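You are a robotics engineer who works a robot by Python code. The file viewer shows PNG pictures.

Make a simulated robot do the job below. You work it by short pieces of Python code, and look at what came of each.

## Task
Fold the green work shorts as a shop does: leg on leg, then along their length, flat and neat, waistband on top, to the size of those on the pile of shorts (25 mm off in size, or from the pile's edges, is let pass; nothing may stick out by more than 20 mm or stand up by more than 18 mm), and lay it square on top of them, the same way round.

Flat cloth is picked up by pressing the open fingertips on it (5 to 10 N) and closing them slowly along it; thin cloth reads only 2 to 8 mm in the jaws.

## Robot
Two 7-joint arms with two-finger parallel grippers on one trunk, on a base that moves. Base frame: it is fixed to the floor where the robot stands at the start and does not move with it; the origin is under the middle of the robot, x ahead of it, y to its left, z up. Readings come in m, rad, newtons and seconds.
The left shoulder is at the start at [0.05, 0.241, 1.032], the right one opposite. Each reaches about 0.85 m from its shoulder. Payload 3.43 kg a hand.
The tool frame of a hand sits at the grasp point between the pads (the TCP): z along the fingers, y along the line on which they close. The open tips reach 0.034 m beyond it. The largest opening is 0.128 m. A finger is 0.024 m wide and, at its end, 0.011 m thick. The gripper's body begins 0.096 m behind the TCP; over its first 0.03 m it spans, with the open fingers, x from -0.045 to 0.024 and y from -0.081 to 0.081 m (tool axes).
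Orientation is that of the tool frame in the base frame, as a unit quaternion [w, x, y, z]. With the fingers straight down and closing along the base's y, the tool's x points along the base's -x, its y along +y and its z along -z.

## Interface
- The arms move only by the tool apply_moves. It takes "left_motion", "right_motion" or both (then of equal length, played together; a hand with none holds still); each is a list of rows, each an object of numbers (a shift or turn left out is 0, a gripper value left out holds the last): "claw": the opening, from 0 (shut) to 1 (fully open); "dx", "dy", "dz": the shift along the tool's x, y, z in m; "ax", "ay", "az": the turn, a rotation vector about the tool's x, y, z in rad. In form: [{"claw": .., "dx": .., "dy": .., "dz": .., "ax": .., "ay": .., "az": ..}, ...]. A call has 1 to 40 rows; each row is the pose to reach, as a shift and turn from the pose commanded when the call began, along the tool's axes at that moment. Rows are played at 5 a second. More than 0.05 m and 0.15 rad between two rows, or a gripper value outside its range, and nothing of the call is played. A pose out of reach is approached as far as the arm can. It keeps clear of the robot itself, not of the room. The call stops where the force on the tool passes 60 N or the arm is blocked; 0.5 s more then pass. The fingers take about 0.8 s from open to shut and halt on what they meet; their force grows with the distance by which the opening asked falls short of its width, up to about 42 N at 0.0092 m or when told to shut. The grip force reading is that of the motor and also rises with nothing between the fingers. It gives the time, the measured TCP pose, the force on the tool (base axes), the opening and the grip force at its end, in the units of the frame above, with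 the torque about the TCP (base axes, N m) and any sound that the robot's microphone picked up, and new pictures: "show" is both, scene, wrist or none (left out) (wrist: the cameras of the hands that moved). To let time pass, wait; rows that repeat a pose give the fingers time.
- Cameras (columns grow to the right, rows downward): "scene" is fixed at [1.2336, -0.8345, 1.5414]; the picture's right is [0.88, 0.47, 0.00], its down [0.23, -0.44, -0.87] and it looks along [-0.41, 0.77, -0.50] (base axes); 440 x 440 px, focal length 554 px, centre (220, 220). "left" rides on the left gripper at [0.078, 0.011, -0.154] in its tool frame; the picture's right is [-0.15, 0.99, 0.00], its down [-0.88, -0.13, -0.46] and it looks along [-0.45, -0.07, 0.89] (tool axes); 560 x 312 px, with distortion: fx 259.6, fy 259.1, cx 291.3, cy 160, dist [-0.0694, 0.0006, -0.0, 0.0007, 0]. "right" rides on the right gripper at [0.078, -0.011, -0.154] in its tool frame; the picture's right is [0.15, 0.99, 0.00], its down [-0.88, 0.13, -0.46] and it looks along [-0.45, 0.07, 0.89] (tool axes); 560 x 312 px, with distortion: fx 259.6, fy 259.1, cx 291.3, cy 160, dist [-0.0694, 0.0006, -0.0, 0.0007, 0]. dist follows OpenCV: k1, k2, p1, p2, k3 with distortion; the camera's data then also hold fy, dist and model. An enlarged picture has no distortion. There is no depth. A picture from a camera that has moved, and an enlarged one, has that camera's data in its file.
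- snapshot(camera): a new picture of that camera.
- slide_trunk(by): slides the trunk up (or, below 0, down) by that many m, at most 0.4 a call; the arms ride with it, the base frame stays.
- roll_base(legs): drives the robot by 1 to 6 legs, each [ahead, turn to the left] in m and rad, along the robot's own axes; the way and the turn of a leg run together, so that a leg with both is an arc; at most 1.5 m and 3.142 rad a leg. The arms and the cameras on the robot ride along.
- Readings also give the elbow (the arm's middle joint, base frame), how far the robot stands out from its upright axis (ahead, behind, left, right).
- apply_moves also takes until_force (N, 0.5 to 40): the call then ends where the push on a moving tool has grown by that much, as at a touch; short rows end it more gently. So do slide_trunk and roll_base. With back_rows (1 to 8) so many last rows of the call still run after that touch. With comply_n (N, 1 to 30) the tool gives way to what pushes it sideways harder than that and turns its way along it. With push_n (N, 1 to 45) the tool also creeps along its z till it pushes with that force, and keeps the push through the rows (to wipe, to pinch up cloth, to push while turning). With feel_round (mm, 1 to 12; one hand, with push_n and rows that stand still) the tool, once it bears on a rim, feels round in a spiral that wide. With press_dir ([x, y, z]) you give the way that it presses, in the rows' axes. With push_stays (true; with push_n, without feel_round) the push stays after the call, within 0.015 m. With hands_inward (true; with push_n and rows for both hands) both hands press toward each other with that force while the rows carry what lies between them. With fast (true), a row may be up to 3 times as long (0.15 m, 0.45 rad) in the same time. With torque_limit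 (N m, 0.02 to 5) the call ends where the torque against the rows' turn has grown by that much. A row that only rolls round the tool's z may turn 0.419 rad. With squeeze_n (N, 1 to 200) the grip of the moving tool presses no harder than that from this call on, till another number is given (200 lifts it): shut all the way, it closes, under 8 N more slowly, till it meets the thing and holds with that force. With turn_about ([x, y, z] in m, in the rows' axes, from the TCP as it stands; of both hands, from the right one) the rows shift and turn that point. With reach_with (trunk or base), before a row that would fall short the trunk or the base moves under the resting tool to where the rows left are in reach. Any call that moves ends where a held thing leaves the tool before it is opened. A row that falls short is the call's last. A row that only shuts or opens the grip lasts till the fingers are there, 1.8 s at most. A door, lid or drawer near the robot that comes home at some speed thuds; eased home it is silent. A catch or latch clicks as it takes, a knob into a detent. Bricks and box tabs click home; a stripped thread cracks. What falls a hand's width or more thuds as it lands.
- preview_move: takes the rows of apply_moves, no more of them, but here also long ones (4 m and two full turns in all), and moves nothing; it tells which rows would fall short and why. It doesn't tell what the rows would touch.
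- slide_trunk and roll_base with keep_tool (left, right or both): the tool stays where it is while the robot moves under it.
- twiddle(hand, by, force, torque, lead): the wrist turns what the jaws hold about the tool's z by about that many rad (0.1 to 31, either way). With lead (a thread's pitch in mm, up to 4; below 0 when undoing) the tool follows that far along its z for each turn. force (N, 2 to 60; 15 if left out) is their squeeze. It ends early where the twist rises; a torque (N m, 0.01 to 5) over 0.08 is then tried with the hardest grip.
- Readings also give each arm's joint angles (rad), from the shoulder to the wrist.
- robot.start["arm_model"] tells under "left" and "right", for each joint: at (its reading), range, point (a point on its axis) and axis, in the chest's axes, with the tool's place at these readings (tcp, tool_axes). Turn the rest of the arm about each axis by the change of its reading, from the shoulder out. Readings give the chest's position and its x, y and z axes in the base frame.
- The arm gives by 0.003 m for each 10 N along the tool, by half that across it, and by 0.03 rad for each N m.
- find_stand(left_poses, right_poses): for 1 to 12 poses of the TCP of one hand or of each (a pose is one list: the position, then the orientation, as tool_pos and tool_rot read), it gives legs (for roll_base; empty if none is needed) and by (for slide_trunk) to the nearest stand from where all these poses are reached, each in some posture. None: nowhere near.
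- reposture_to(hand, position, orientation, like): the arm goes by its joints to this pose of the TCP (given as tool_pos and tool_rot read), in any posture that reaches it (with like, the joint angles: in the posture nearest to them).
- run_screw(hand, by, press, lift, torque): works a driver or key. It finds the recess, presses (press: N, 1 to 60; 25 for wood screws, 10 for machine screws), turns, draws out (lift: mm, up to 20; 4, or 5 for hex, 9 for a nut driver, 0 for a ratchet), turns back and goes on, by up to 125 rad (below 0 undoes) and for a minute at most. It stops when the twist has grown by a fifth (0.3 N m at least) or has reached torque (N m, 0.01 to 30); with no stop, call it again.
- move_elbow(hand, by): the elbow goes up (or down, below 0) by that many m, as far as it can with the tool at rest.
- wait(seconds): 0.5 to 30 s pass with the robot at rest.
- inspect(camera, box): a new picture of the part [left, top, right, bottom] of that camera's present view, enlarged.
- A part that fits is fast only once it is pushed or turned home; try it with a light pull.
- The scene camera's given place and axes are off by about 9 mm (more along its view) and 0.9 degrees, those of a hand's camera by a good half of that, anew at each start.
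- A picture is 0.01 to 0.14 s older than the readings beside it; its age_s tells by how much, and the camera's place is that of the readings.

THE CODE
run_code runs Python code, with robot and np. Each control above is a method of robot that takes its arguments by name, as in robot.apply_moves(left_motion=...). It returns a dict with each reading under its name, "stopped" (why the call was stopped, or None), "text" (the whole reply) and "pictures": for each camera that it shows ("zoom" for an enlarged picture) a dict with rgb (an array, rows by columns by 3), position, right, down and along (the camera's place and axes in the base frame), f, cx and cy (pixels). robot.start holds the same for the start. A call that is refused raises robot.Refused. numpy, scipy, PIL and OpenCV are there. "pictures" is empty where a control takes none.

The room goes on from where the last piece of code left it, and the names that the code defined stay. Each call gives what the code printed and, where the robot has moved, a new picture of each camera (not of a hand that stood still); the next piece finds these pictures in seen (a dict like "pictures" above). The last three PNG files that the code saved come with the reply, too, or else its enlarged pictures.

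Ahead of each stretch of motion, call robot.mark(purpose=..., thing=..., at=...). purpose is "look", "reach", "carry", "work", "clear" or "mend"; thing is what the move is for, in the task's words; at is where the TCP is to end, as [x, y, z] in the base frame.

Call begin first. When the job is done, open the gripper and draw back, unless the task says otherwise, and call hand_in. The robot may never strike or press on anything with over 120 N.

Request:
begin()

```text
The code runs in /workdir/runs/start0.
clock: 0.0
left_tool_pos: [0.6257, 0.2413, 0.9739]
left_tool_rot: [-0.001, 0.0, 1.0, 0.0]
left_ft_force: [0.0, 0.0, 0.0]
left_torque: [0.0, 0.0, 0.0]
left_finger_gap: 0.128
left_finger_force: 0.1
left_joint angles: [1.997, 0.19, -2.164, 0.464, 2.197, -1.738, 0.199]
left_elbow: [0.335, 0.283, 1.149]
right_tool_pos: [0.4328, -0.0837, 1.113]
right_tool_rot: [0.0, 0.0, 1.0, -0.001]
right_ft_force: [0.0, 0.0, 0.0]
right_torque: [0.0, 0.0, 0.0]
right_finger_gap: 0.128
right_finger_force: 0.0
right_joint angles: [2.587, 0.204, -2.133, 1.229, -0.578, 1.724, -2.337]
right_elbow: [0.221, -0.288, 1.287]
trunk travel left (down, up): [-0.203, 0.198]
robot x, y, heading: [-0.0001, -0.0033, -0.002]
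stands out: [0.67, 0.28, 0.35, 0.36]
chest position: [0.0, -0.0, 1.0318]
chest axes: [[1.0, 0.0, 0.0], [0.0, 1.0, 0.0], [0.0, 0.0, 1.0]]
at 0 s; pictures: scene, right, left
```

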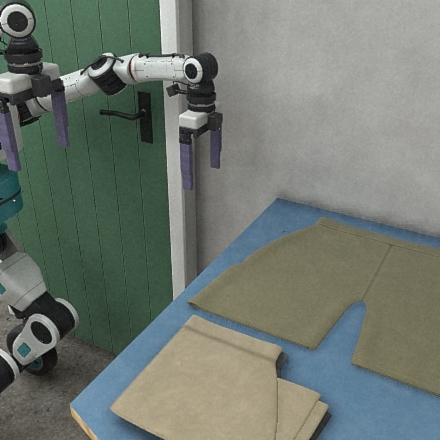

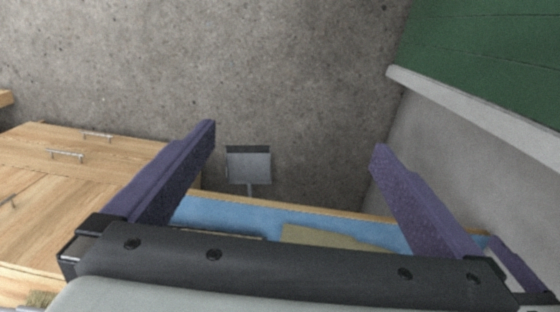

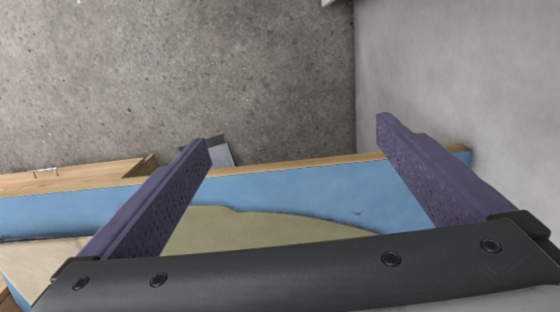

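```python
import numpy as np, cv2, json
from PIL import Image
print(robot.start.keys())
for k,v in robot.start['pictures'].items():
    print(k,{a:(b if a!='rgb' else b.shape) for a,b in v.items()})
print(robot.start['arm_model'])
r=robot.inspect(camera='scene',box=[60,180,440,440])
z=r['pictures']['zoom']; print({a:(b if a!='rgb' else b.shape) for a,b in z.items()})
print(r['text'])
```

```text
dict_keys(['stopped', 'text', 'clock', 'left_tool_pos', 'left_tool_rot', 'left_ft_force', 'left_torque', 'left_finger_gap', 'left_finger_force', 'left_joint angles', 'left_elbow', 'right_tool_pos', 'right_tool_rot', 'right_ft_force', 'right_torque', 'right_finger_gap', 'right_finger_force', 'right_joint angles', 'right_elbow', 'trunk travel left (down, up)', 'robot x, y, heading', 'stands out', 'chest position', 'chest axes', 'pictures', 'arm_model'])
scene {'position': array([ 1.2336, -0.8345,  1.5414]), 'right': array([0.8843, 0.4669, 0.    ]), 'down': array([ 0.2313, -0.438 , -0.8687]), 'along': array([-0.4056,  0.7682, -0.4954]), 'f': 554.2, 'cx': 220.0, 'cy': 220.0, 'age_s': 0.099, 'rgb': (440, 440, 3)}
right {'position': array([ 0.3554, -0.095 ,  1.267 ]), 'right': array([-0.1448,  0.9894, -0.0014]), 'down': array([0.8808, 0.1296, 0.4553]), 'along': array([ 0.4508,  0.0646, -0.8903]), 'f': 259.6, 'cx': 291.3, 'cy': 160.0, 'fy': 259.1, 'dist': array([-0.0694,  0.0006, -0.    ,  0.0007,  0.    ]), 'model': 'radial', 'age_s': 0.038, 'rgb': (312, 560, 3)}
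left {'position': array([0.5483, 0.2524, 1.1263]), 'right': array([1.468e-01, 9.892e-01, 6.000e-04]), 'down': array([ 0.8811, -0.131 ,  0.4544]), 'along': array([ 0.4495, -0.0662, -0.8908]), 'f': 259.6, 'cx': 291.3, 'cy': 160.0, 'fy': 259.1, 'dist': array([-0.0694,  0.0006, -0.    ,  0.0007,  0.    ]), 'model': 'radial', 'age_s': 0.026, 'rgb': (312, 560, 3)}
{'left': {'at': [1.99718, 0.19024, -2.16351, 0.46338, 2.19737, -1.73765, 0.19949], 'range': [[-1.15192, 2.96706], [-0.40143, 2.56563], [-2.56563, 2.56563], [0.03491, 2.51327], [-2.86234, 2.86234], [-2.00713, 2.00713], [-3.00197, 3.00197]], 'point': [[0.05, 0.1768, 0.0], [0.05, 0.2412, 0.0], [0.1331, 0.2587, 0.0378], [0.3346, 0.2835, 0.117], [0.4288, 0.281, 0.1444], [0.626, 0.2412, 0.1781], [0.6259, 0.2412, 0.1231]], 'axis': [[0.0, -1.0, 0.0], [-0.4136, 0.0, 0.9105], [-0.894, -0.1891, -0.4061], [0.2469, 0.5485, -0.7989], [-0.9668, 0.195, -0.1649], [-0.1977, -0.9803, -0.0002], [0.0011, -0.0004, 1.0]], 'slides': [False, False, False, False, False, False, False], 'tcp': [0.6257, 0.2413, -0.0579], 'tool_axes': [[-1.0, -0.0005, 0.0011], [-0.0005, 1.0, 0.0004], [-0.0011, 0.0004, -1.0]]}, 'right': {'at': [2.58605, 0.20438, -2.13367, 1.22871, -0.57701, 1.72386, -2.33665], 'range': [[-1.15192, 2.96706], [-0.40143, 2.56563], [-2.56563, 2.56563], [0.03491, 2.51327], [-2.86234, 2.86234], [-2.00713, 2.00713], [-3.00197, 3.00197]], 'point': [[0.05, -0.1767, 0.0], [0.05, -0.2411, 0.0], [0.098, -0.26, 0.0774], [0.221, -0.2875, 0.2552], [0.2929, -0.2285, 0.2863], [0.4328, -0.0833, 0.3172], [0.4328, -0.0834, 0.2622]], 'axis': [[0.0, -1.0, 0.0], [0.8496, 0.0, -0.5275], [0.5165, -0.203, 0.8319], [-0.6614, 0.5225, 0.5381], [0.6856, 0.712, 0.1513], [-0.7202, 0.6938, -0.0014], [0.0002, -0.0018, -1.0]], 'slides': [False, False, False, False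, False, False, False], 'tcp': [0.4328, -0.0837, 0.0812], 'tool_axes': [[-1.0, 0.0008, -0.0002], [0.0008, 1.0, -0.0018], [0.0002, -0.0018, -1.0]]}}
{'position': array([ 1.2336, -0.8345,  1.5414]), 'right': array([0.8843, 0.4669, 0.    ]), 'down': array([ 0.2313, -0.438 , -0.8687]), 'along': array([-0.4056,  0.7682, -0.4954]), 'f': 641.7, 'cx': 185.3, 'cy': 185.3, 'age_s': 0.099, 'rgb': (440, 440, 3)}
1.16 times; it has an f, cx and cy of its own
at 0 s; pictures: 002_zoom.png
```

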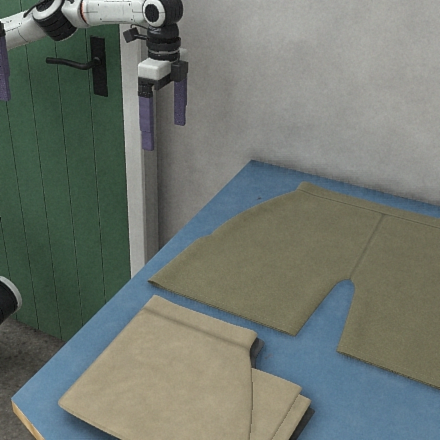

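```python
from scipy.spatial.transform import Rotation as Rot
import os
def up(img,s): return np.array(Image.fromarray(img).resize((int(img.shape[1]*s),int(img.shape[0]*s)),Image.LANCZOS))
def save(img,name): Image.fromarray(img).save(name)
Z={}
for name,box in dict(a=[60,280,220,440],b=[200,280,360,440],c=[170,190,310,330]).items():
    r=robot.inspect(camera='scene',box=box); Z[name]=r['pictures']['zoom']
    save(up(Z[name]['rgb'],2),f'z_{name}.png')
    print(r['text'])
```

```text
2.75 times; it has an f, cx and cy of its own
2.75 times; it has an f, cx and cy of its own
3.14 times; it has an f, cx and cy of its own
at 0 s; pictures: z_a.png, z_b.png, z_c.png
```

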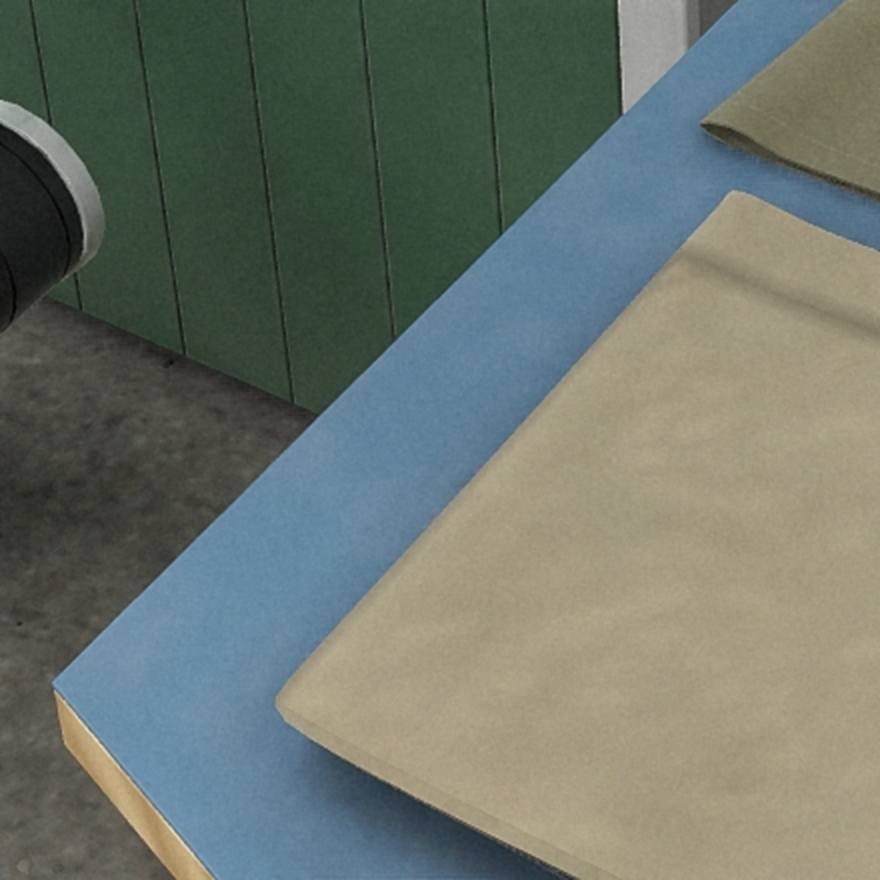

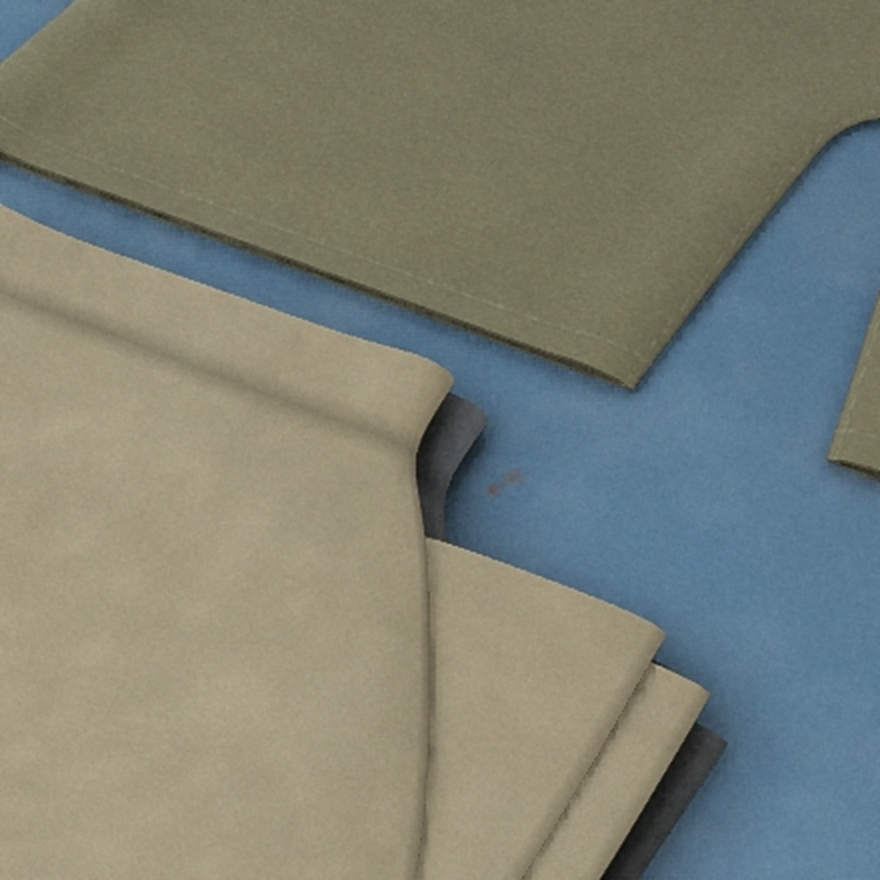

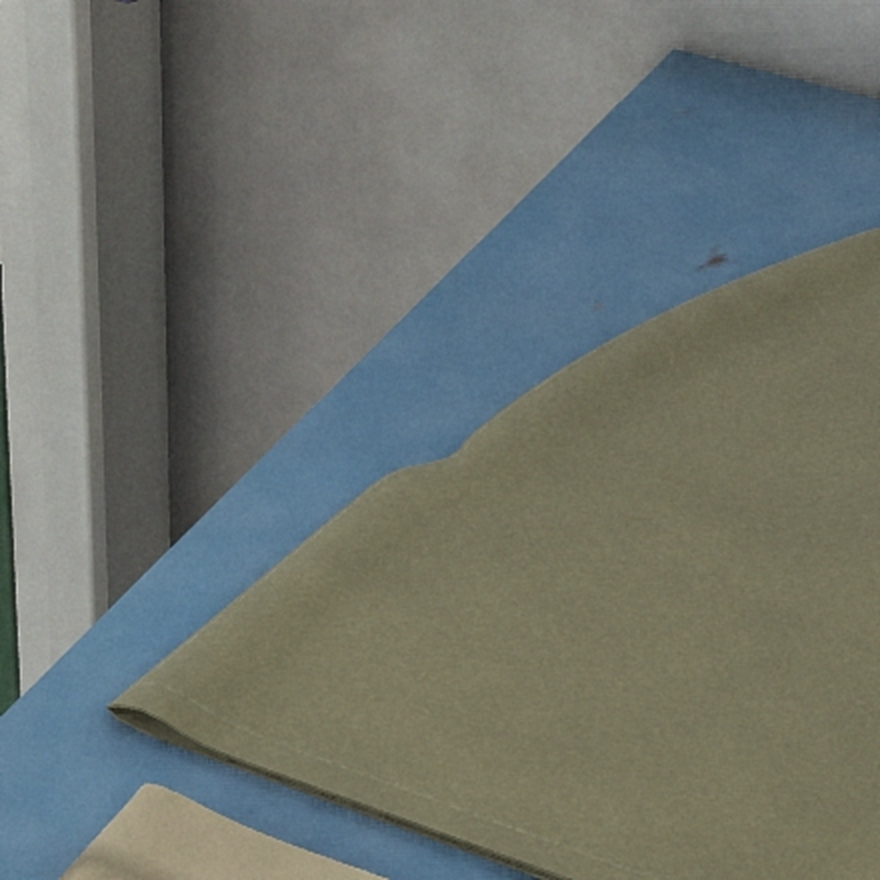

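```python
def ray(c,u,v):
    fy=c.get('fy',c['f'])
    if 'dist' in c and c['dist'] is not None:
        K=np.array([[c['f'],0,c['cx']],[0,fy,c['cy']],[0,0,1.]])
        x,y=cv2.undistortPoints(np.array([[[u,v]]],float),K,np.array(c['dist'],float))[0,0]
    else:
        x,y=(u-c['cx'])/c['f'],(v-c['cy'])/fy
    d=np.array(c['along'])+x*np.array(c['right'])+y*np.array(c['down'])
    return np.array(c['position']),d/np.linalg.norm(d)
def onz(c,u,v,z):
    o,d=ray(c,u,v); return o+d*(z-o[2])/d[2]
def proj(c,P):
    P=np.atleast_2d(P)-np.array(c['position'])
    x=P@np.array(c['right']);y=P@np.array(c['down']);w=P@np.array(c['along'])
    x=x/w;y=y/w
    if 'dist' in c and c['dist'] is not None:
        k1,k2,p1,p2,k3=c['dist']; r2=x*x+y*y; g=1+k1*r2+k2*r2*r2+k3*r2**3
        x,y=x*g+2*p1*x*y+p2*(r2+2*x*x), y*g+p1*(r2+2*y*y)+2*p2*x*y
        bad=r2>3.5; x=np.where(bad,1e3,x)
    x=np.where(w<=0,1e3,x)
    return np.stack([c['cx']+c['f']*x,c['cy']+c.get('fy',c['f'])*y],-1)
def tri(*obs):
    A=np.zeros((3,3));b=np.zeros(3);R=[]
    for c,u,v in obs:
        o,d=ray(c,u,v);M=np.eye(3)-np.outer(d,d);A+=M;b+=M@o;R.append((o,M))
    p=np.linalg.solve(A,b); return p,[float(np.linalg.norm(M@(p-o))) for o,M in R]
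S0=robot.start['pictures']['scene'];L0=robot.start['pictures']['left'];R0=robot.start['pictures']['right']
save(up(L0['rgb'],2.5),'l0.png');save(up(R0['rgb'],2.5),'r0.png')
print(tri((Z['c'],677/2,50/2),(L0,472,150)))
print(tri((Z['c'],712/2,262/2),(L0,357,213)))
print(tri((Z['c'],455/2,457/2),(L0,240,211)))
print(tri((Z['c'],108/2,708/2),(R0,283,224)))
```

```text
(array([0.72623942, 0.47549661, 0.81686391]), [0.0009257227751077701, 0.0009257227751076334])
(array([0.80960615, 0.31451372, 0.81473416]), [1.3390575602097894e-05, 1.3390575602093211e-05])
(array([0.77902314, 0.13972573, 0.814686  ]), [0.0006758762984079181, 0.0006758762984076808])
(array([ 0.74441625, -0.05654793,  0.81978689]), [0.0014005318083543787, 0.0014005318083546282])
at 0 s; pictures: l0.png, r0.png
```

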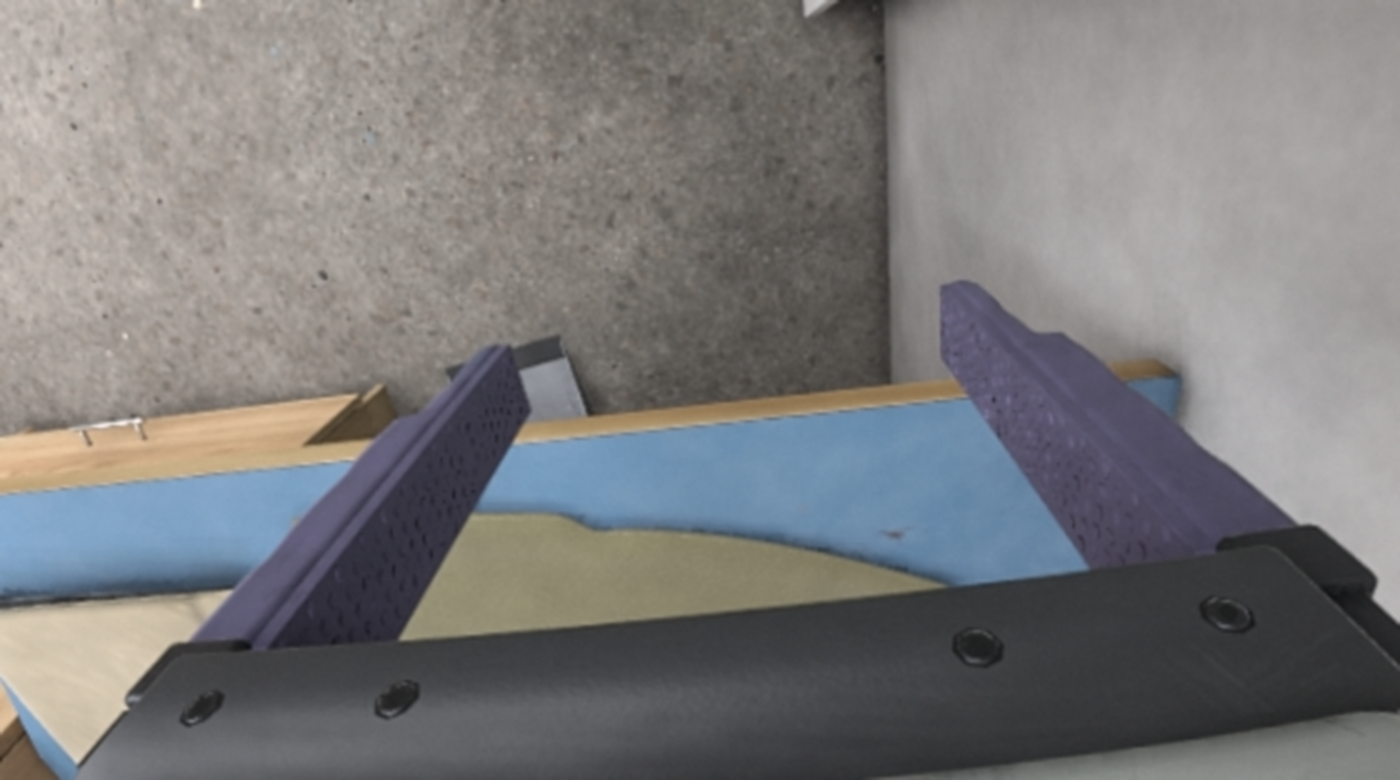

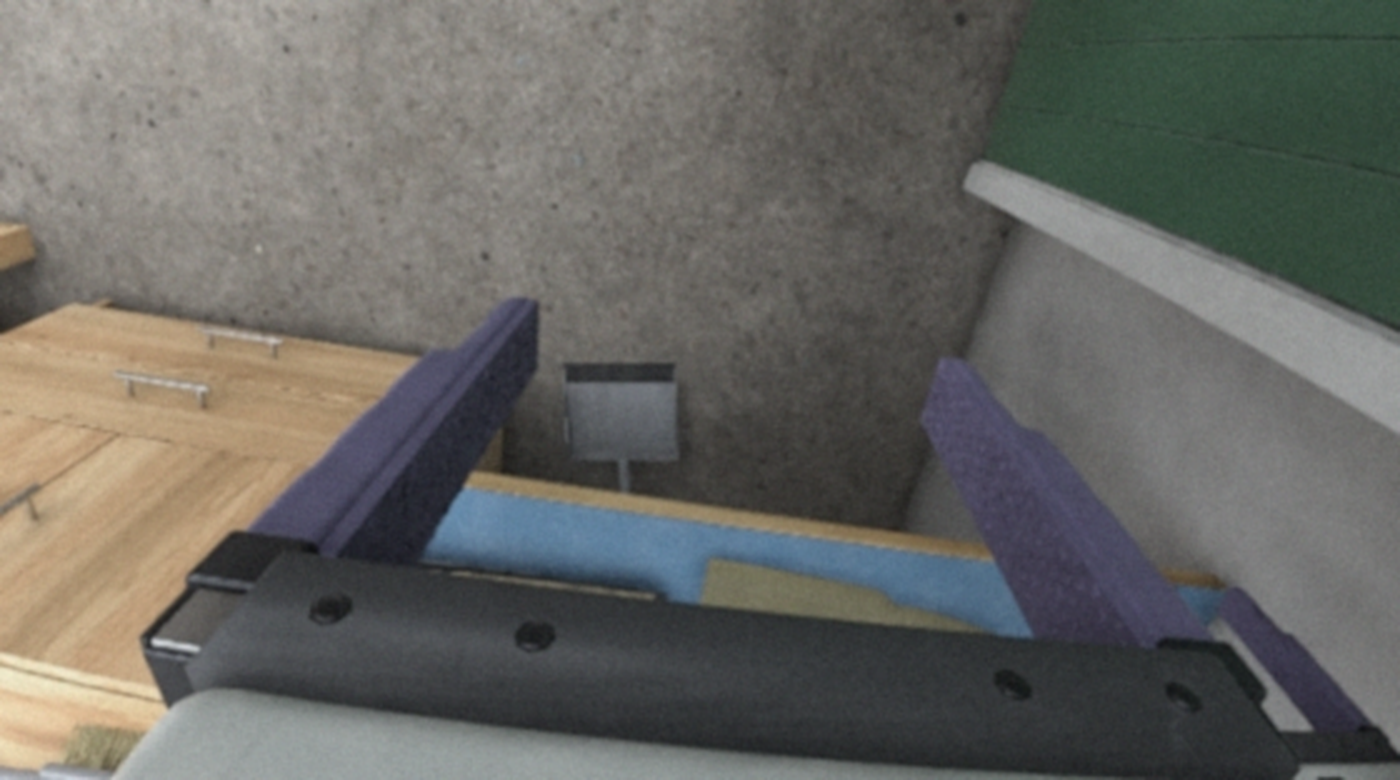

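```python
ZT=0.815
def ortho(c,z=ZT,xr=(0.6,1.6),yr=(-0.6,0.6),ppm=900,grid=True,marks=None):
    # picture: up = +x, left = +y
    W=int((yr[1]-yr[0])*ppm);H=int((xr[1]-xr[0])*ppm)
    Y,X=np.meshgrid(yr[1]-(np.arange(W)+.5)/ppm, xr[1]-(np.arange(H)+.5)/ppm)
    P=np.stack([X.ravel(),Y.ravel(),np.full(X.size,z)],-1)
    out=np.zeros((H,W,3),np.uint8)
    for cc in (c if isinstance(c,list) else [c]):
        uv=proj(cc,P).reshape(H,W,2).astype(np.float32)-0.5
        im=cv2.remap(np.ascontiguousarray(cc['rgb']),uv[...,0],uv[...,1],cv2.INTER_CUBIC,borderMode=cv2.BORDER_REPLICATE)
        h,w=cc['rgb'].shape[:2]
        ok=(uv[...,0]>=0)&(uv[...,0]<=w-1)&(uv[...,1]>=0)&(uv[...,1]<=h-1)
        out[ok]=im[ok]
    if grid:
        o2=out.copy()
        for x in np.arange(np.ceil(xr[0]*20)/20,xr[1],0.05):
            v=int(round((xr[1]-x)*ppm)); cv2.line(o2,(0,v),(W,v),(255,255,255),1)
        for y in np.arange(np.ceil(yr[0]*20)/20,yr[1],0.05):
            u=int(round((yr[1]-y)*ppm)); cv2.line(o2,(u,0),(u,H),(255,255,255),1)
        out=cv2.addWeighted(out,.78,o2,.22,0)
        for x in np.arange(np.ceil(xr[0]*20)/20,xr[1],0.05):
            v=int(round((xr[1]-x)*ppm)); cv2.putText(out,f'{x:.2f}',(2,v-2),0,.4,(255,255,0),1)
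        for y in np.arange(np.ceil(yr[0]*20)/20,yr[1],0.05):
            u=int(round((yr[1]-y)*ppm)); cv2.putText(out,f'{y:.2f}',(u+1,12),0,.36,(255,255,0),1)
    if marks is not None:
        for m in marks:
            pts=np.array([[(yr[1]-p[1])*ppm,(xr[1]-p[0])*ppm] for p in m]).round().astype(np.int32)
            if len(pts)==1: cv2.circle(out,tuple(int(a) for a in pts[0]),4,(255,0,0),1)
            else: cv2.polylines(out,[pts],False,(255,0,0),1)
    return out
def scene_tiles():
    T=[robot.snapshot(camera='scene')['pictures']['scene']]
    for box in ([60,280,220,440],[170,180,310,320],[300,180,440,320],[170,300,310,440],[300,300,440,440]):
        T.append(robot.inspect(camera='scene',box=box)['pictures']['zoom'])
    return T
T0=scene_tiles()
save(ortho(T0,xr=(0.65,1.4),yr=(-0.55,0.6),ppm=1100),'o.png')
```

```text
at 0 s; pictures: o.png
```

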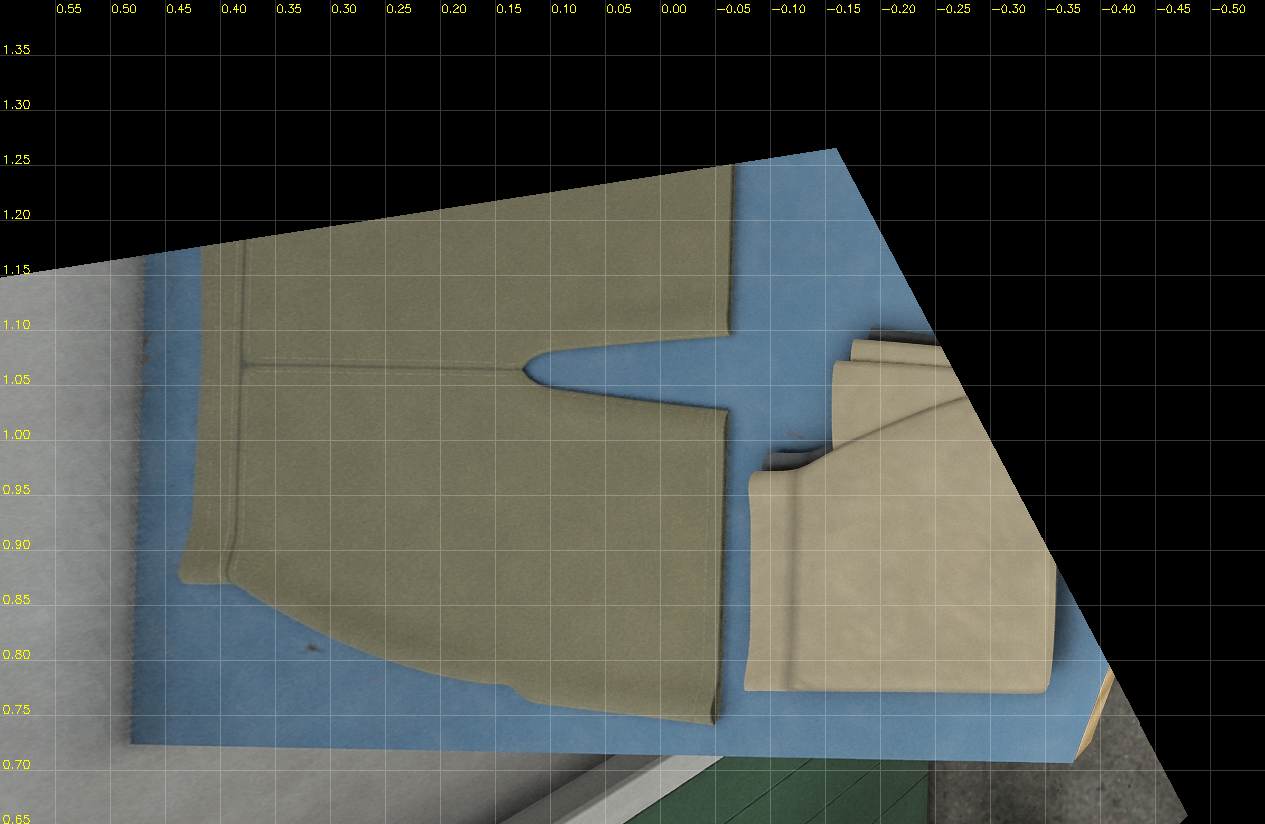

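```python
save(ortho([L0],z=0,xr=(-0.2,1.6),yr=(-1.3,0.7),ppm=450),'fl.png')
save(ortho([R0],z=0,xr=(-0.2,1.6),yr=(-1.3,0.7),ppm=450),'fr.png')
z=robot.inspect(camera='scene',box=[0,130,280,410])['pictures']['zoom'];save(up(z['rgb'],2),'rob.png')
def qdown(yaw=0,tilt=0):
    R=Rot.from_euler('z',yaw)*Rot.from_euler('y',-tilt)*Rot.from_quat([0,1,0,0])
    return R
def wq(R):
    q=R.as_quat();return [float(q[3]),float(q[0]),float(q[1]),float(q[2])]
for x in (1.0,1.2,1.37):
  for tilt in (0,0.5,0.9):
    try:
        r=robot.find_stand(right_poses=[[x,-0.05,0.85]+wq(qdown(0,tilt))])
        print(x,tilt,r['text'])
    except Exception as e: print(x,tilt,e)
```

```text
1.0 0 legs: [[0.525, 0.0]]
by: 0.0
1.0 0.5 legs: [[0.0, 0.197], [0.3824, 0.0], [0.0, -0.197]]
by: 0.0
1.0 0.9 legs: [[0.0, 0.244], [0.3092, 0.0], [0.0, -0.244]]
by: 0.0
1.2 0 legs: [[0.0, 0.141], [0.5303, 0.0], [0.0, 0.382]]
by: 0.1
1.2 0.5 legs: [[0.525, 0.0], [0.0, 0.262]]
by: 0.0
1.2 0.9 legs: [[0.525, 0.0]]
by: 0.0
1.37 0 legs: None
by: None
1.37 0.5 legs: [[0.0, -0.141], [0.5303, 0.0], [0.0, 1.712]]
by: 0.0
1.37 0.9 legs: [[0.45, 0.0], [0.0, 1.047]]
by: 0.0
at 0 s; pictures: scene, fl.png, fr.png, rob.png
```

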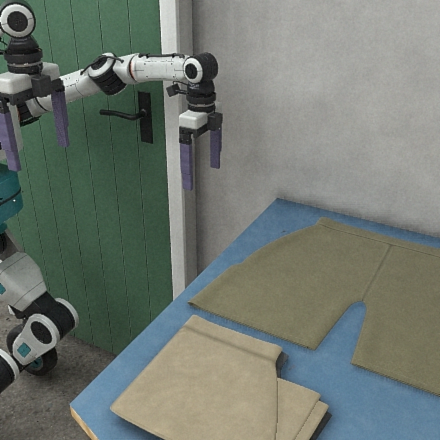

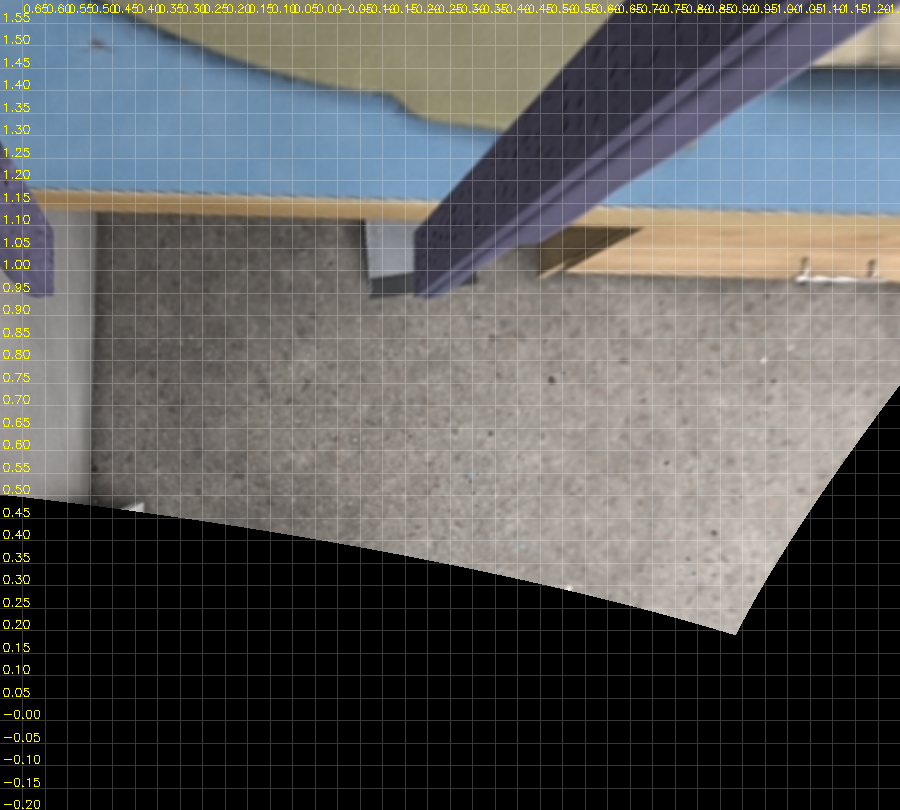

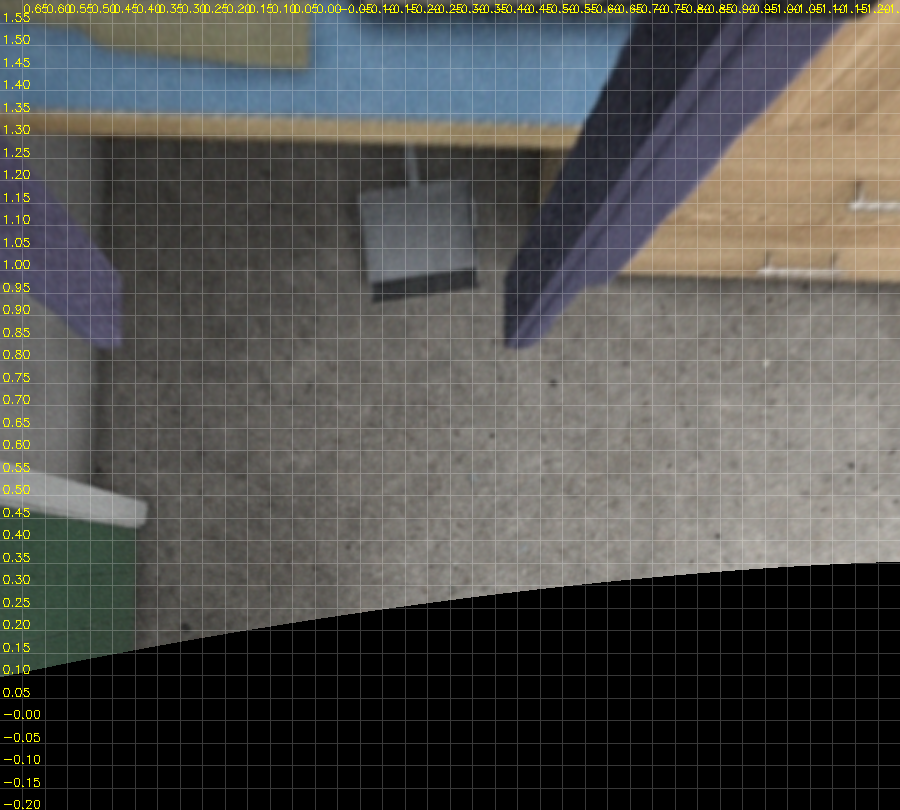

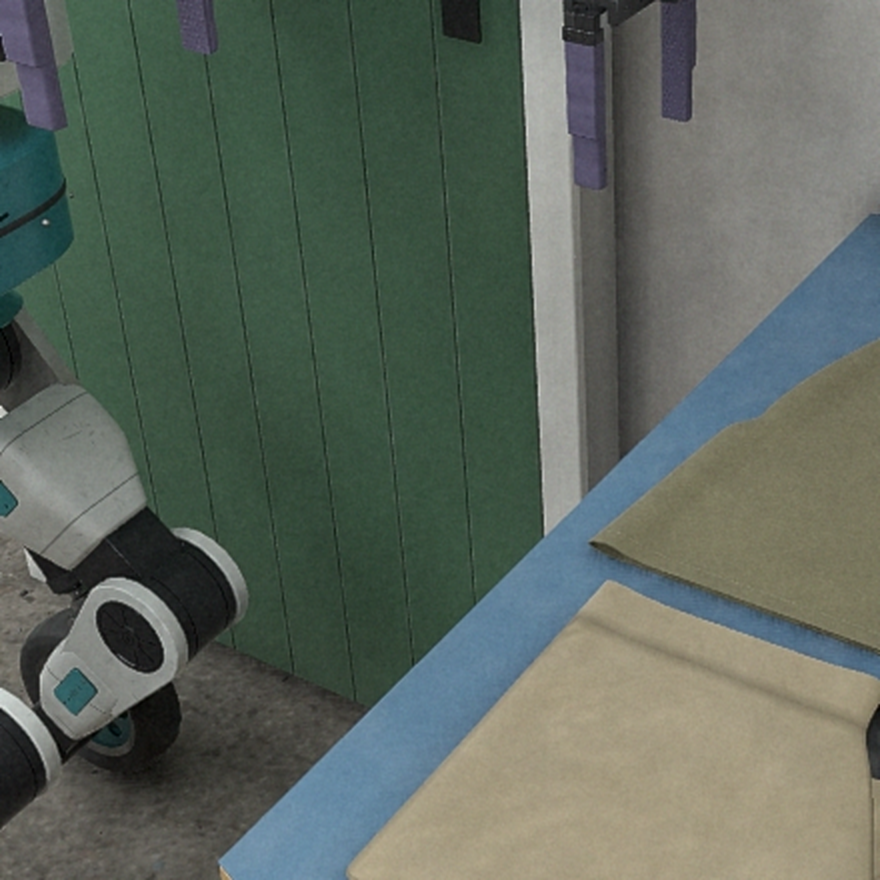

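```python
AM=robot.start['arm_model']
def fk(h,q,allpts=False):
    m=AM[h];R=np.eye(3);t=np.zeros(3);pts=[];axs=[]
    for i in range(7):
        a=np.array(m['axis'][i]);a=a/np.linalg.norm(a);p=np.array(m['point'][i])
        pts.append(R@p+t);axs.append(R@a)
        Ri=Rot.from_rotvec(a*(q[i]-m['at'][i])).as_matrix()
        t=R@(p-Ri@p)+t;R=R@Ri
    P=R@np.array(m['tcp'])+t;RR=R@np.array(m['tool_axes']).T
    return (P,RR,np.array(pts),np.array(axs)) if allpts else (P,RR)
for name,box in dict(d=[180,270,253,343],e=[290,200,363,273],f=[260,340,333,413]).items():
    r=robot.inspect(camera='scene',box=box); Z[name]=r['pictures']['zoom']
    save(up(Z[name]['rgb'],2),f'z_{name}.png')
def ony(c,u,v,y):
    o,d=ray(c,u,v); return o+d*(y-o[1])/d[1]
print('handle plate',ony(S0,146,118,0.45),'tip',ony(S0,100,112,0.39))
print('knee',ony(S0,77,317,0.07),'trunk',ony(S0,22,200,0.05))
print(tri((Z['a'],735/2,190/2),(R0,655/2.5,595/2.5)))
for h in ('left','right'):
    print(h,fk(h,robot.start[h+'_joint angles']))
```

```text
handle plate [0.30877829 0.45       0.99341869] tip [0.18860728 0.39       1.0107079 ]
knee [0.29389391 0.07       0.51591987] trunk [0.1876102  0.05       0.87637262]
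(array([ 0.78302492, -0.09793331,  0.83183605]), [0.0028348681943076237, 0.0028348681943074347])
left (array([ 0.62553983,  0.24130333, -0.05816208]), array([[-9.99998664e-01,  4.44526301e-04, -1.98317246e-03],
       [ 4.41957111e-04,  9.99998956e-01,  1.51805677e-03],
       [ 1.98404556e-03,  1.51662730e-03, -9.99997566e-01]]))
right (array([ 0.43267759, -0.08359605,  0.08154859]), array([[-9.99998773e-01, -3.09902339e-04,  1.74431912e-03],
       [-3.14330139e-04,  9.99998115e-01, -2.74759151e-03],
       [-1.74201970e-03, -2.74829695e-03, -9.99996344e-01]]))
at 0 s; pictures: z_d.png, z_e.png, z_f.png
```

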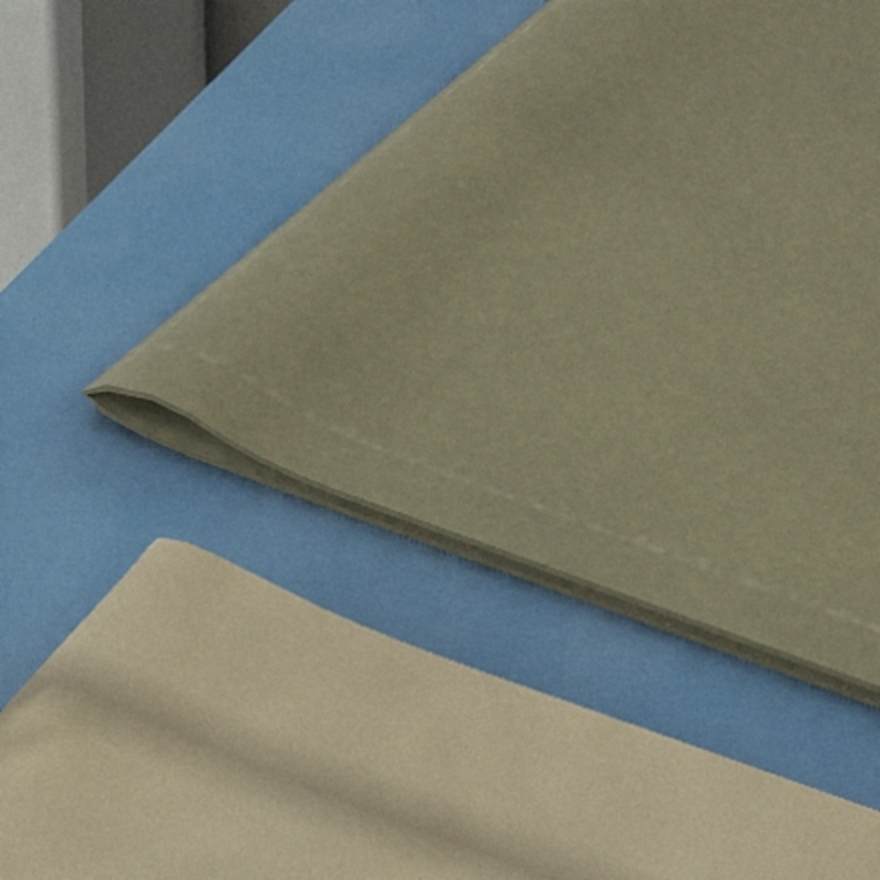

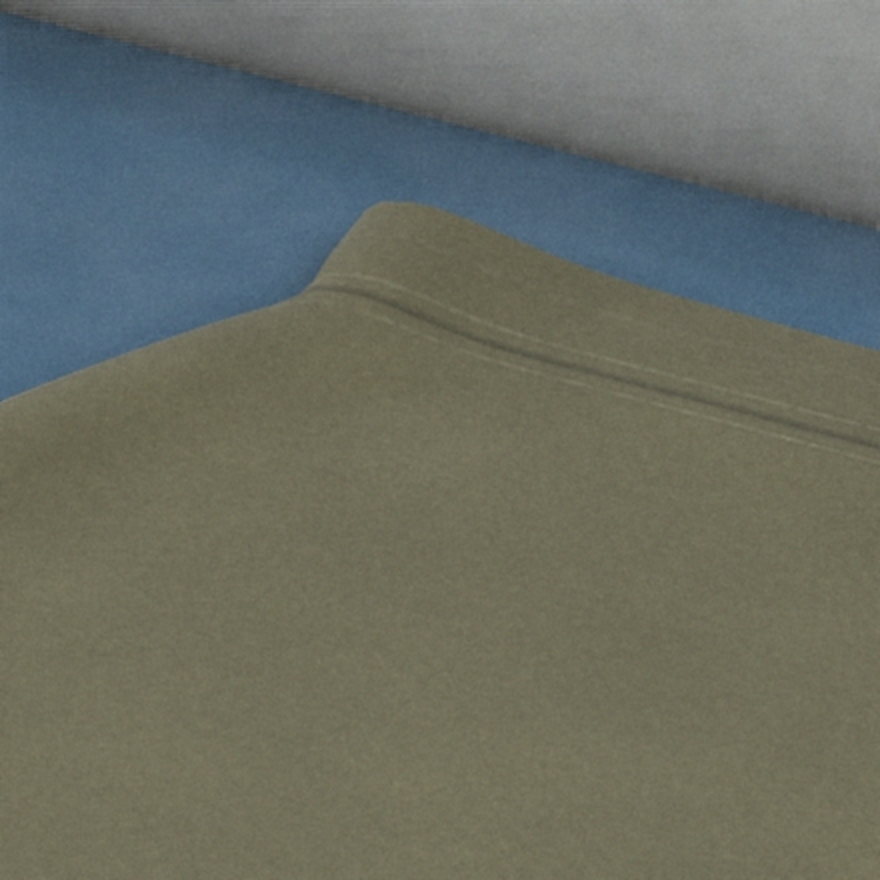

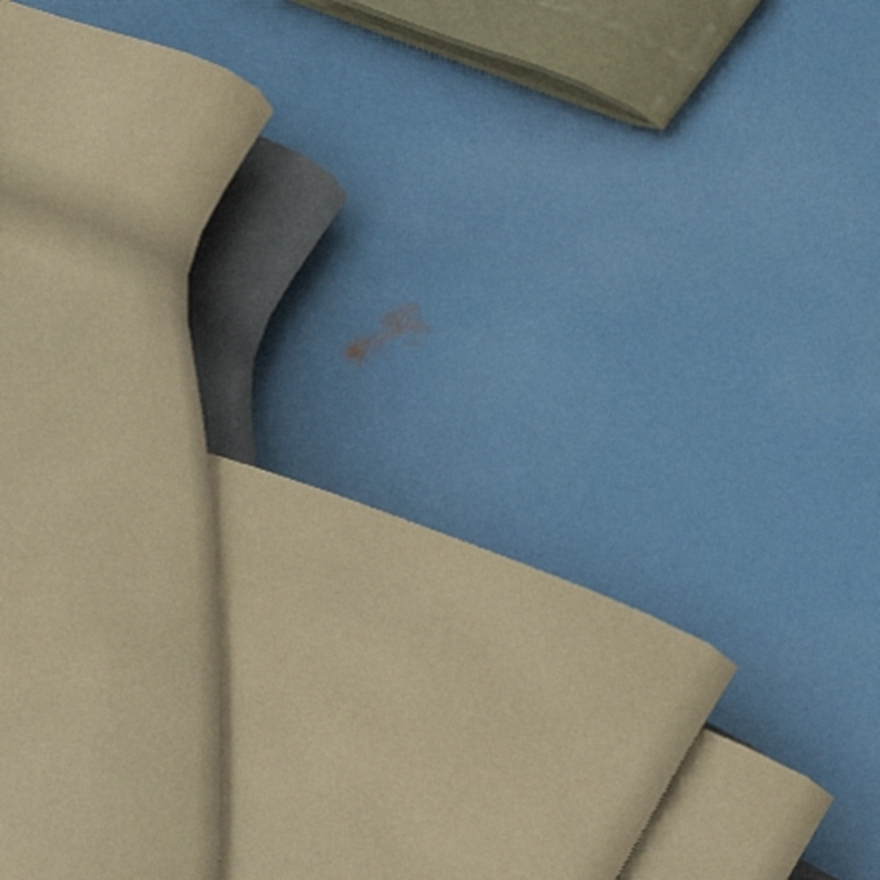

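```python
from scipy.optimize import least_squares
def RT(yaw,fwd=0,side=0):
    # fingers down, yawed; then lean so that the fingers point to +y (side) and to +x (fwd)
    return Rot.from_euler('y',-fwd)*Rot.from_euler('x',side)*Rot.from_euler('z',yaw)*Rot.from_quat([0,1,0,0])
def ik(h,P,R,base,q0,zc=1.15,ew=None):
    Rb=Rot.from_euler('z',base[2]).as_matrix();c=np.array([base[0],base[1],zc])
    Pl=Rb.T@(np.array(P)-c);Rl=Rb.T@R.as_matrix()
    rg=np.array(AM[h]['range']);lo=rg[:,0]+.03;hi=rg[:,1]-.03
    q0=np.clip(q0,lo+1e-3,hi-1e-3)
    def f(q):
        p,r,pts,_=fk(h,q,True)
        e=[*(p-Pl)*10,*Rot.from_matrix(r@Rl.T).as_rotvec()*3,*(q-q0)*0.01]
        if ew: e.append(ew*((Rb@pts[3]+c)[1]+0.5))
        return e
    s=least_squares(f,q0,bounds=(lo,hi));p,r,pts,_=fk(h,s.x,True)
    return s.x,np.linalg.norm(p-Pl),Rb@pts[3]+c
D=np.deg2rad
def tcp(tip,R): return np.array(tip)-0.034*R.as_matrix()[:,2]
for base in [(0.29,-0.13,0)]:
  for yaw in (90,-90):
    q=np.array(robot.start['left_joint angles'])
    for tip,fw in [((0.885,0.40,0.82),0),((0.8,0.40,0.88),10),((0.69,0.40,0.91),15),((0.78,0.40,0.98),10)]:
        R=RT(D(yaw),D(fw),D(20)); q,e,el=ik('left',tcp(tip,R),R,base,q); q2,e2,el2=ik('left',tcp(tip,R),R,base,q,ew=0.1)
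        print('L',yaw,tip,np.round(q,2),round(e,4),el.round(3),'min',el2.round(3))
    q=np.array(robot.start['right_joint angles'])
    for tip,fw,b in [((0.76,-0.02,0.82),0,base),((0.62,-0.02,0.98),0,base),((0.75,-0.02,1.08),10,base),((1.14,-0.03,0.83),0,(0.51,-0.13,0))]:
        R=RT(D(yaw),D(fw),D(20)); q,e,el=ik('right',tcp(tip,R),R,b,q)
        print('R',yaw,tip,np.round(q,2),round(e,4),el.round(3))
r=robot.preview_move(left_motion=[{'dx':0.2,'dz':0.0}]);print(r)
```

```text
L 90 (0.885, 0.4, 0.82) [ 1.74  0.57 -2.54  0.73  1.99 -1.16  1.63] 0.0 [0.606 0.268 1.179] min [0.606 0.268 1.179]
L 90 (0.8, 0.4, 0.88) [ 2.21  1.05 -2.54  1.57  1.48 -1.17  2.07] 0.0 [0.482 0.374 1.234] min [0.482 0.374 1.234]
L 90 (0.69, 0.4, 0.91) [ 2.35  1.63 -2.3   2.07  1.13 -1.56  2.06] 0.0 [0.347 0.421 1.138] min [0.347 0.421 1.136]
L 90 (0.78, 0.4, 0.98) [ 2.25  1.19 -2.2   1.62  1.42 -1.54  1.96] 0.0 [0.448 0.393 1.223] min [0.446 0.382 1.26 ]
R 90 (0.76, -0.02, 0.82) [ 1.83  0.05 -2.14  1.67 -1.57  0.63 -2.97] 0.0333 [ 0.643 -0.369  1.218]
R 90 (0.62, -0.02, 0.98) [ 1.55  0.15 -1.28  1.89 -1.56  1.51 -2.97] 0.0005 [ 0.649 -0.399  1.149]
R 90 (0.75, -0.02, 1.08) [ 1.84  0.15 -1.33  1.72 -1.57  1.46 -2.97] 0.0413 [ 0.637 -0.4    1.236]
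R 90 (1.14, -0.03, 0.83) [ 1.86 -0.04 -2.36  1.41 -1.57  0.39 -2.97] 0.0736 [ 0.86  -0.345  1.225]
L -90 (0.885, 0.4, 0.82) [ 1.7   0.61 -2.35  0.73  1.83 -1.22 -1.49] 0.0 [0.601 0.278 1.169] min [0.606 0.268 1.179]
L -90 (0.8, 0.4, 0.88) [ 2.11  1.1  -2.38  1.57  1.41 -1.24 -1.08] 0.0 [0.477 0.382 1.216] min [0.482 0.374 1.234]
L -90 (0.69, 0.4, 0.91) [ 2.24  1.63 -2.2   2.07  1.13 -1.55 -1.08] 0.0 [0.346 0.422 1.14 ] min [0.346 0.422 1.139]
L -90 (0.78, 0.4, 0.98) [ 2.19  1.21 -2.11  1.62  1.39 -1.57 -1.19] 0.0 [0.449 0.395 1.214] min [0.446 0.382 1.26 ]
R -90 (0.76, -0.02, 0.82) [ 2.03 -0.22 -2.54  1.36 -0.25  0.56 -0.93] 0.0 [ 0.616 -0.291  1.268]
R -90 (0.62, -0.02, 0.98) [ 2.63 -0.1  -2.28  1.89 -0.14  0.59 -0.69] 0.0 [ 0.502 -0.325  1.411]
R -90 (0.75, -0.02, 1.08) [ 2.6  -0.09 -2.34  1.45 -0.21  0.88 -0.81] 0.0 [ 0.511 -0.328  1.406]
R -90 (1.14, -0.03, 0.83) [ 1.51 -0.36 -2.43  0.13 -0.42  1.23 -1.19] 0.0147 [ 0.844 -0.249  1.117]
{'stopped': None, 'text': 'every row is in reach', 'every row is in reach': '', 'pictures': {}}
at 0 s; pictures: scene
```

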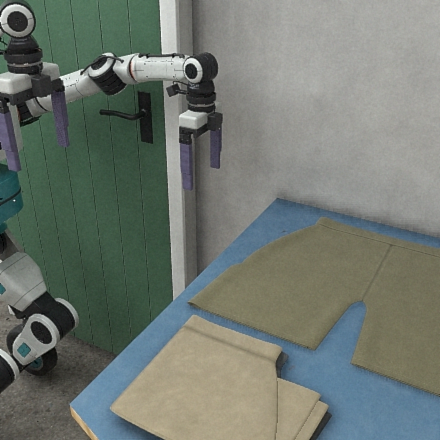

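```python
ST=dict(robot.start)
def upd(r,show=True):
    for k,v in r.items():
        if k not in('pictures',): ST[k]=v
    if show: print(r['text'])
    return r
robot.mark(purpose='reach',thing='green work shorts',at=[0.885,0.39,0.85])
upd(robot.slide_trunk(by=0.12),False)
r=upd(robot.roll_base(legs=[[0.08,-0.42],[0.158,0],[0.08,0.42]]))
```

```text
clock: 6.3
left_tool_pos: [0.9239, 0.1451, 1.0939]
left_tool_rot: [0.0, -0.002, 1.0, 0.0]
left_ft_force: [1.5, 0.1, -1.0]
left_torque: [0.15, 0.24, 0.12]
left_finger_gap: 0.128
left_finger_force: 0.1
left_joint angles: [1.995, 0.188, -2.154, 0.457, 2.187, -1.742, 0.199]
left_elbow: [0.633, 0.186, 1.268]
right_tool_pos: [0.7314, -0.1806, 1.2327]
right_tool_rot: [0.0, -0.001, 1.0, -0.001]
right_ft_force: [1.2, 1.7, 0.2]
right_torque: [-0.3, 0.33, -0.02]
right_finger_gap: 0.128
right_finger_force: 0.0
right_joint angles: [2.585, 0.206, -2.133, 1.229, -0.578, 1.724, -2.337]
right_elbow: [0.52, -0.385, 1.406]
trunk travel left (down, up): [-0.323, 0.078]
robot x, y, heading: [0.2994, -0.0967, 0.001]
stands out: [0.67, 0.28, 0.35, 0.36]
chest position: [0.2985, -0.0976, 1.1513]
chest axes: [[1.0, 0.0024, 0.0], [-0.0024, 1.0, 0.0002], [0.0, -0.0002, 1.0]]
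at 6 s; pictures: scene, right, left
```

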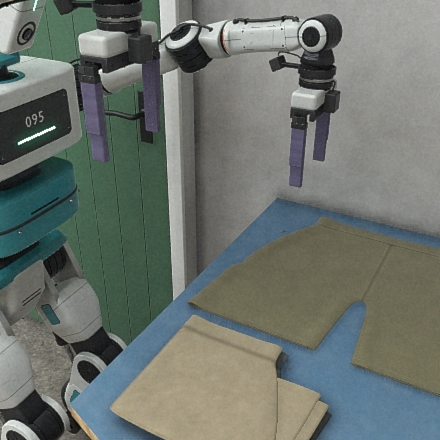

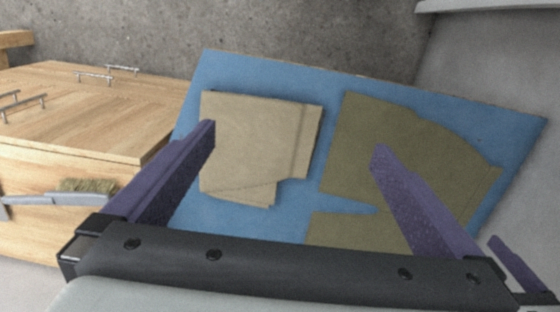

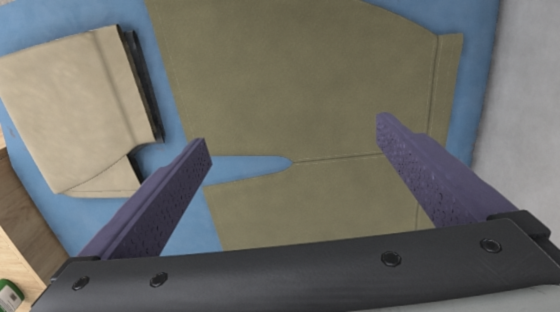

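```python
R1=seen['right'];L1=seen['left']
r=robot.inspect(camera='right',box=[180,70,350,220]);ZR1=r['pictures']['zoom'];print(r['text'],ZR1['rgb'].shape)
r=robot.inspect(camera='left',box=[0,10,200,210]);ZL1=r['pictures']['zoom'];print(r['text'],ZL1['rgb'].shape)
save(up(ZR1['rgb'],2),'zr.png');save(up(ZL1['rgb'],2),'zl.png')
a=ortho([R1],xr=(0.65,1.3),yr=(-0.6,0.6),ppm=1000);b=ortho([L1],xr=(0.65,1.3),yr=(-0.6,0.6),ppm=1000)
save(np.vstack([a,b]),'o.png')
```

```text
2.03 times; it has an f, cx and cy of its own (312, 560, 3)
1.33 times; it has an f, cx and cy of its own (312, 560, 3)
at 6 s; pictures: zr.png, zl.png, o.png
```

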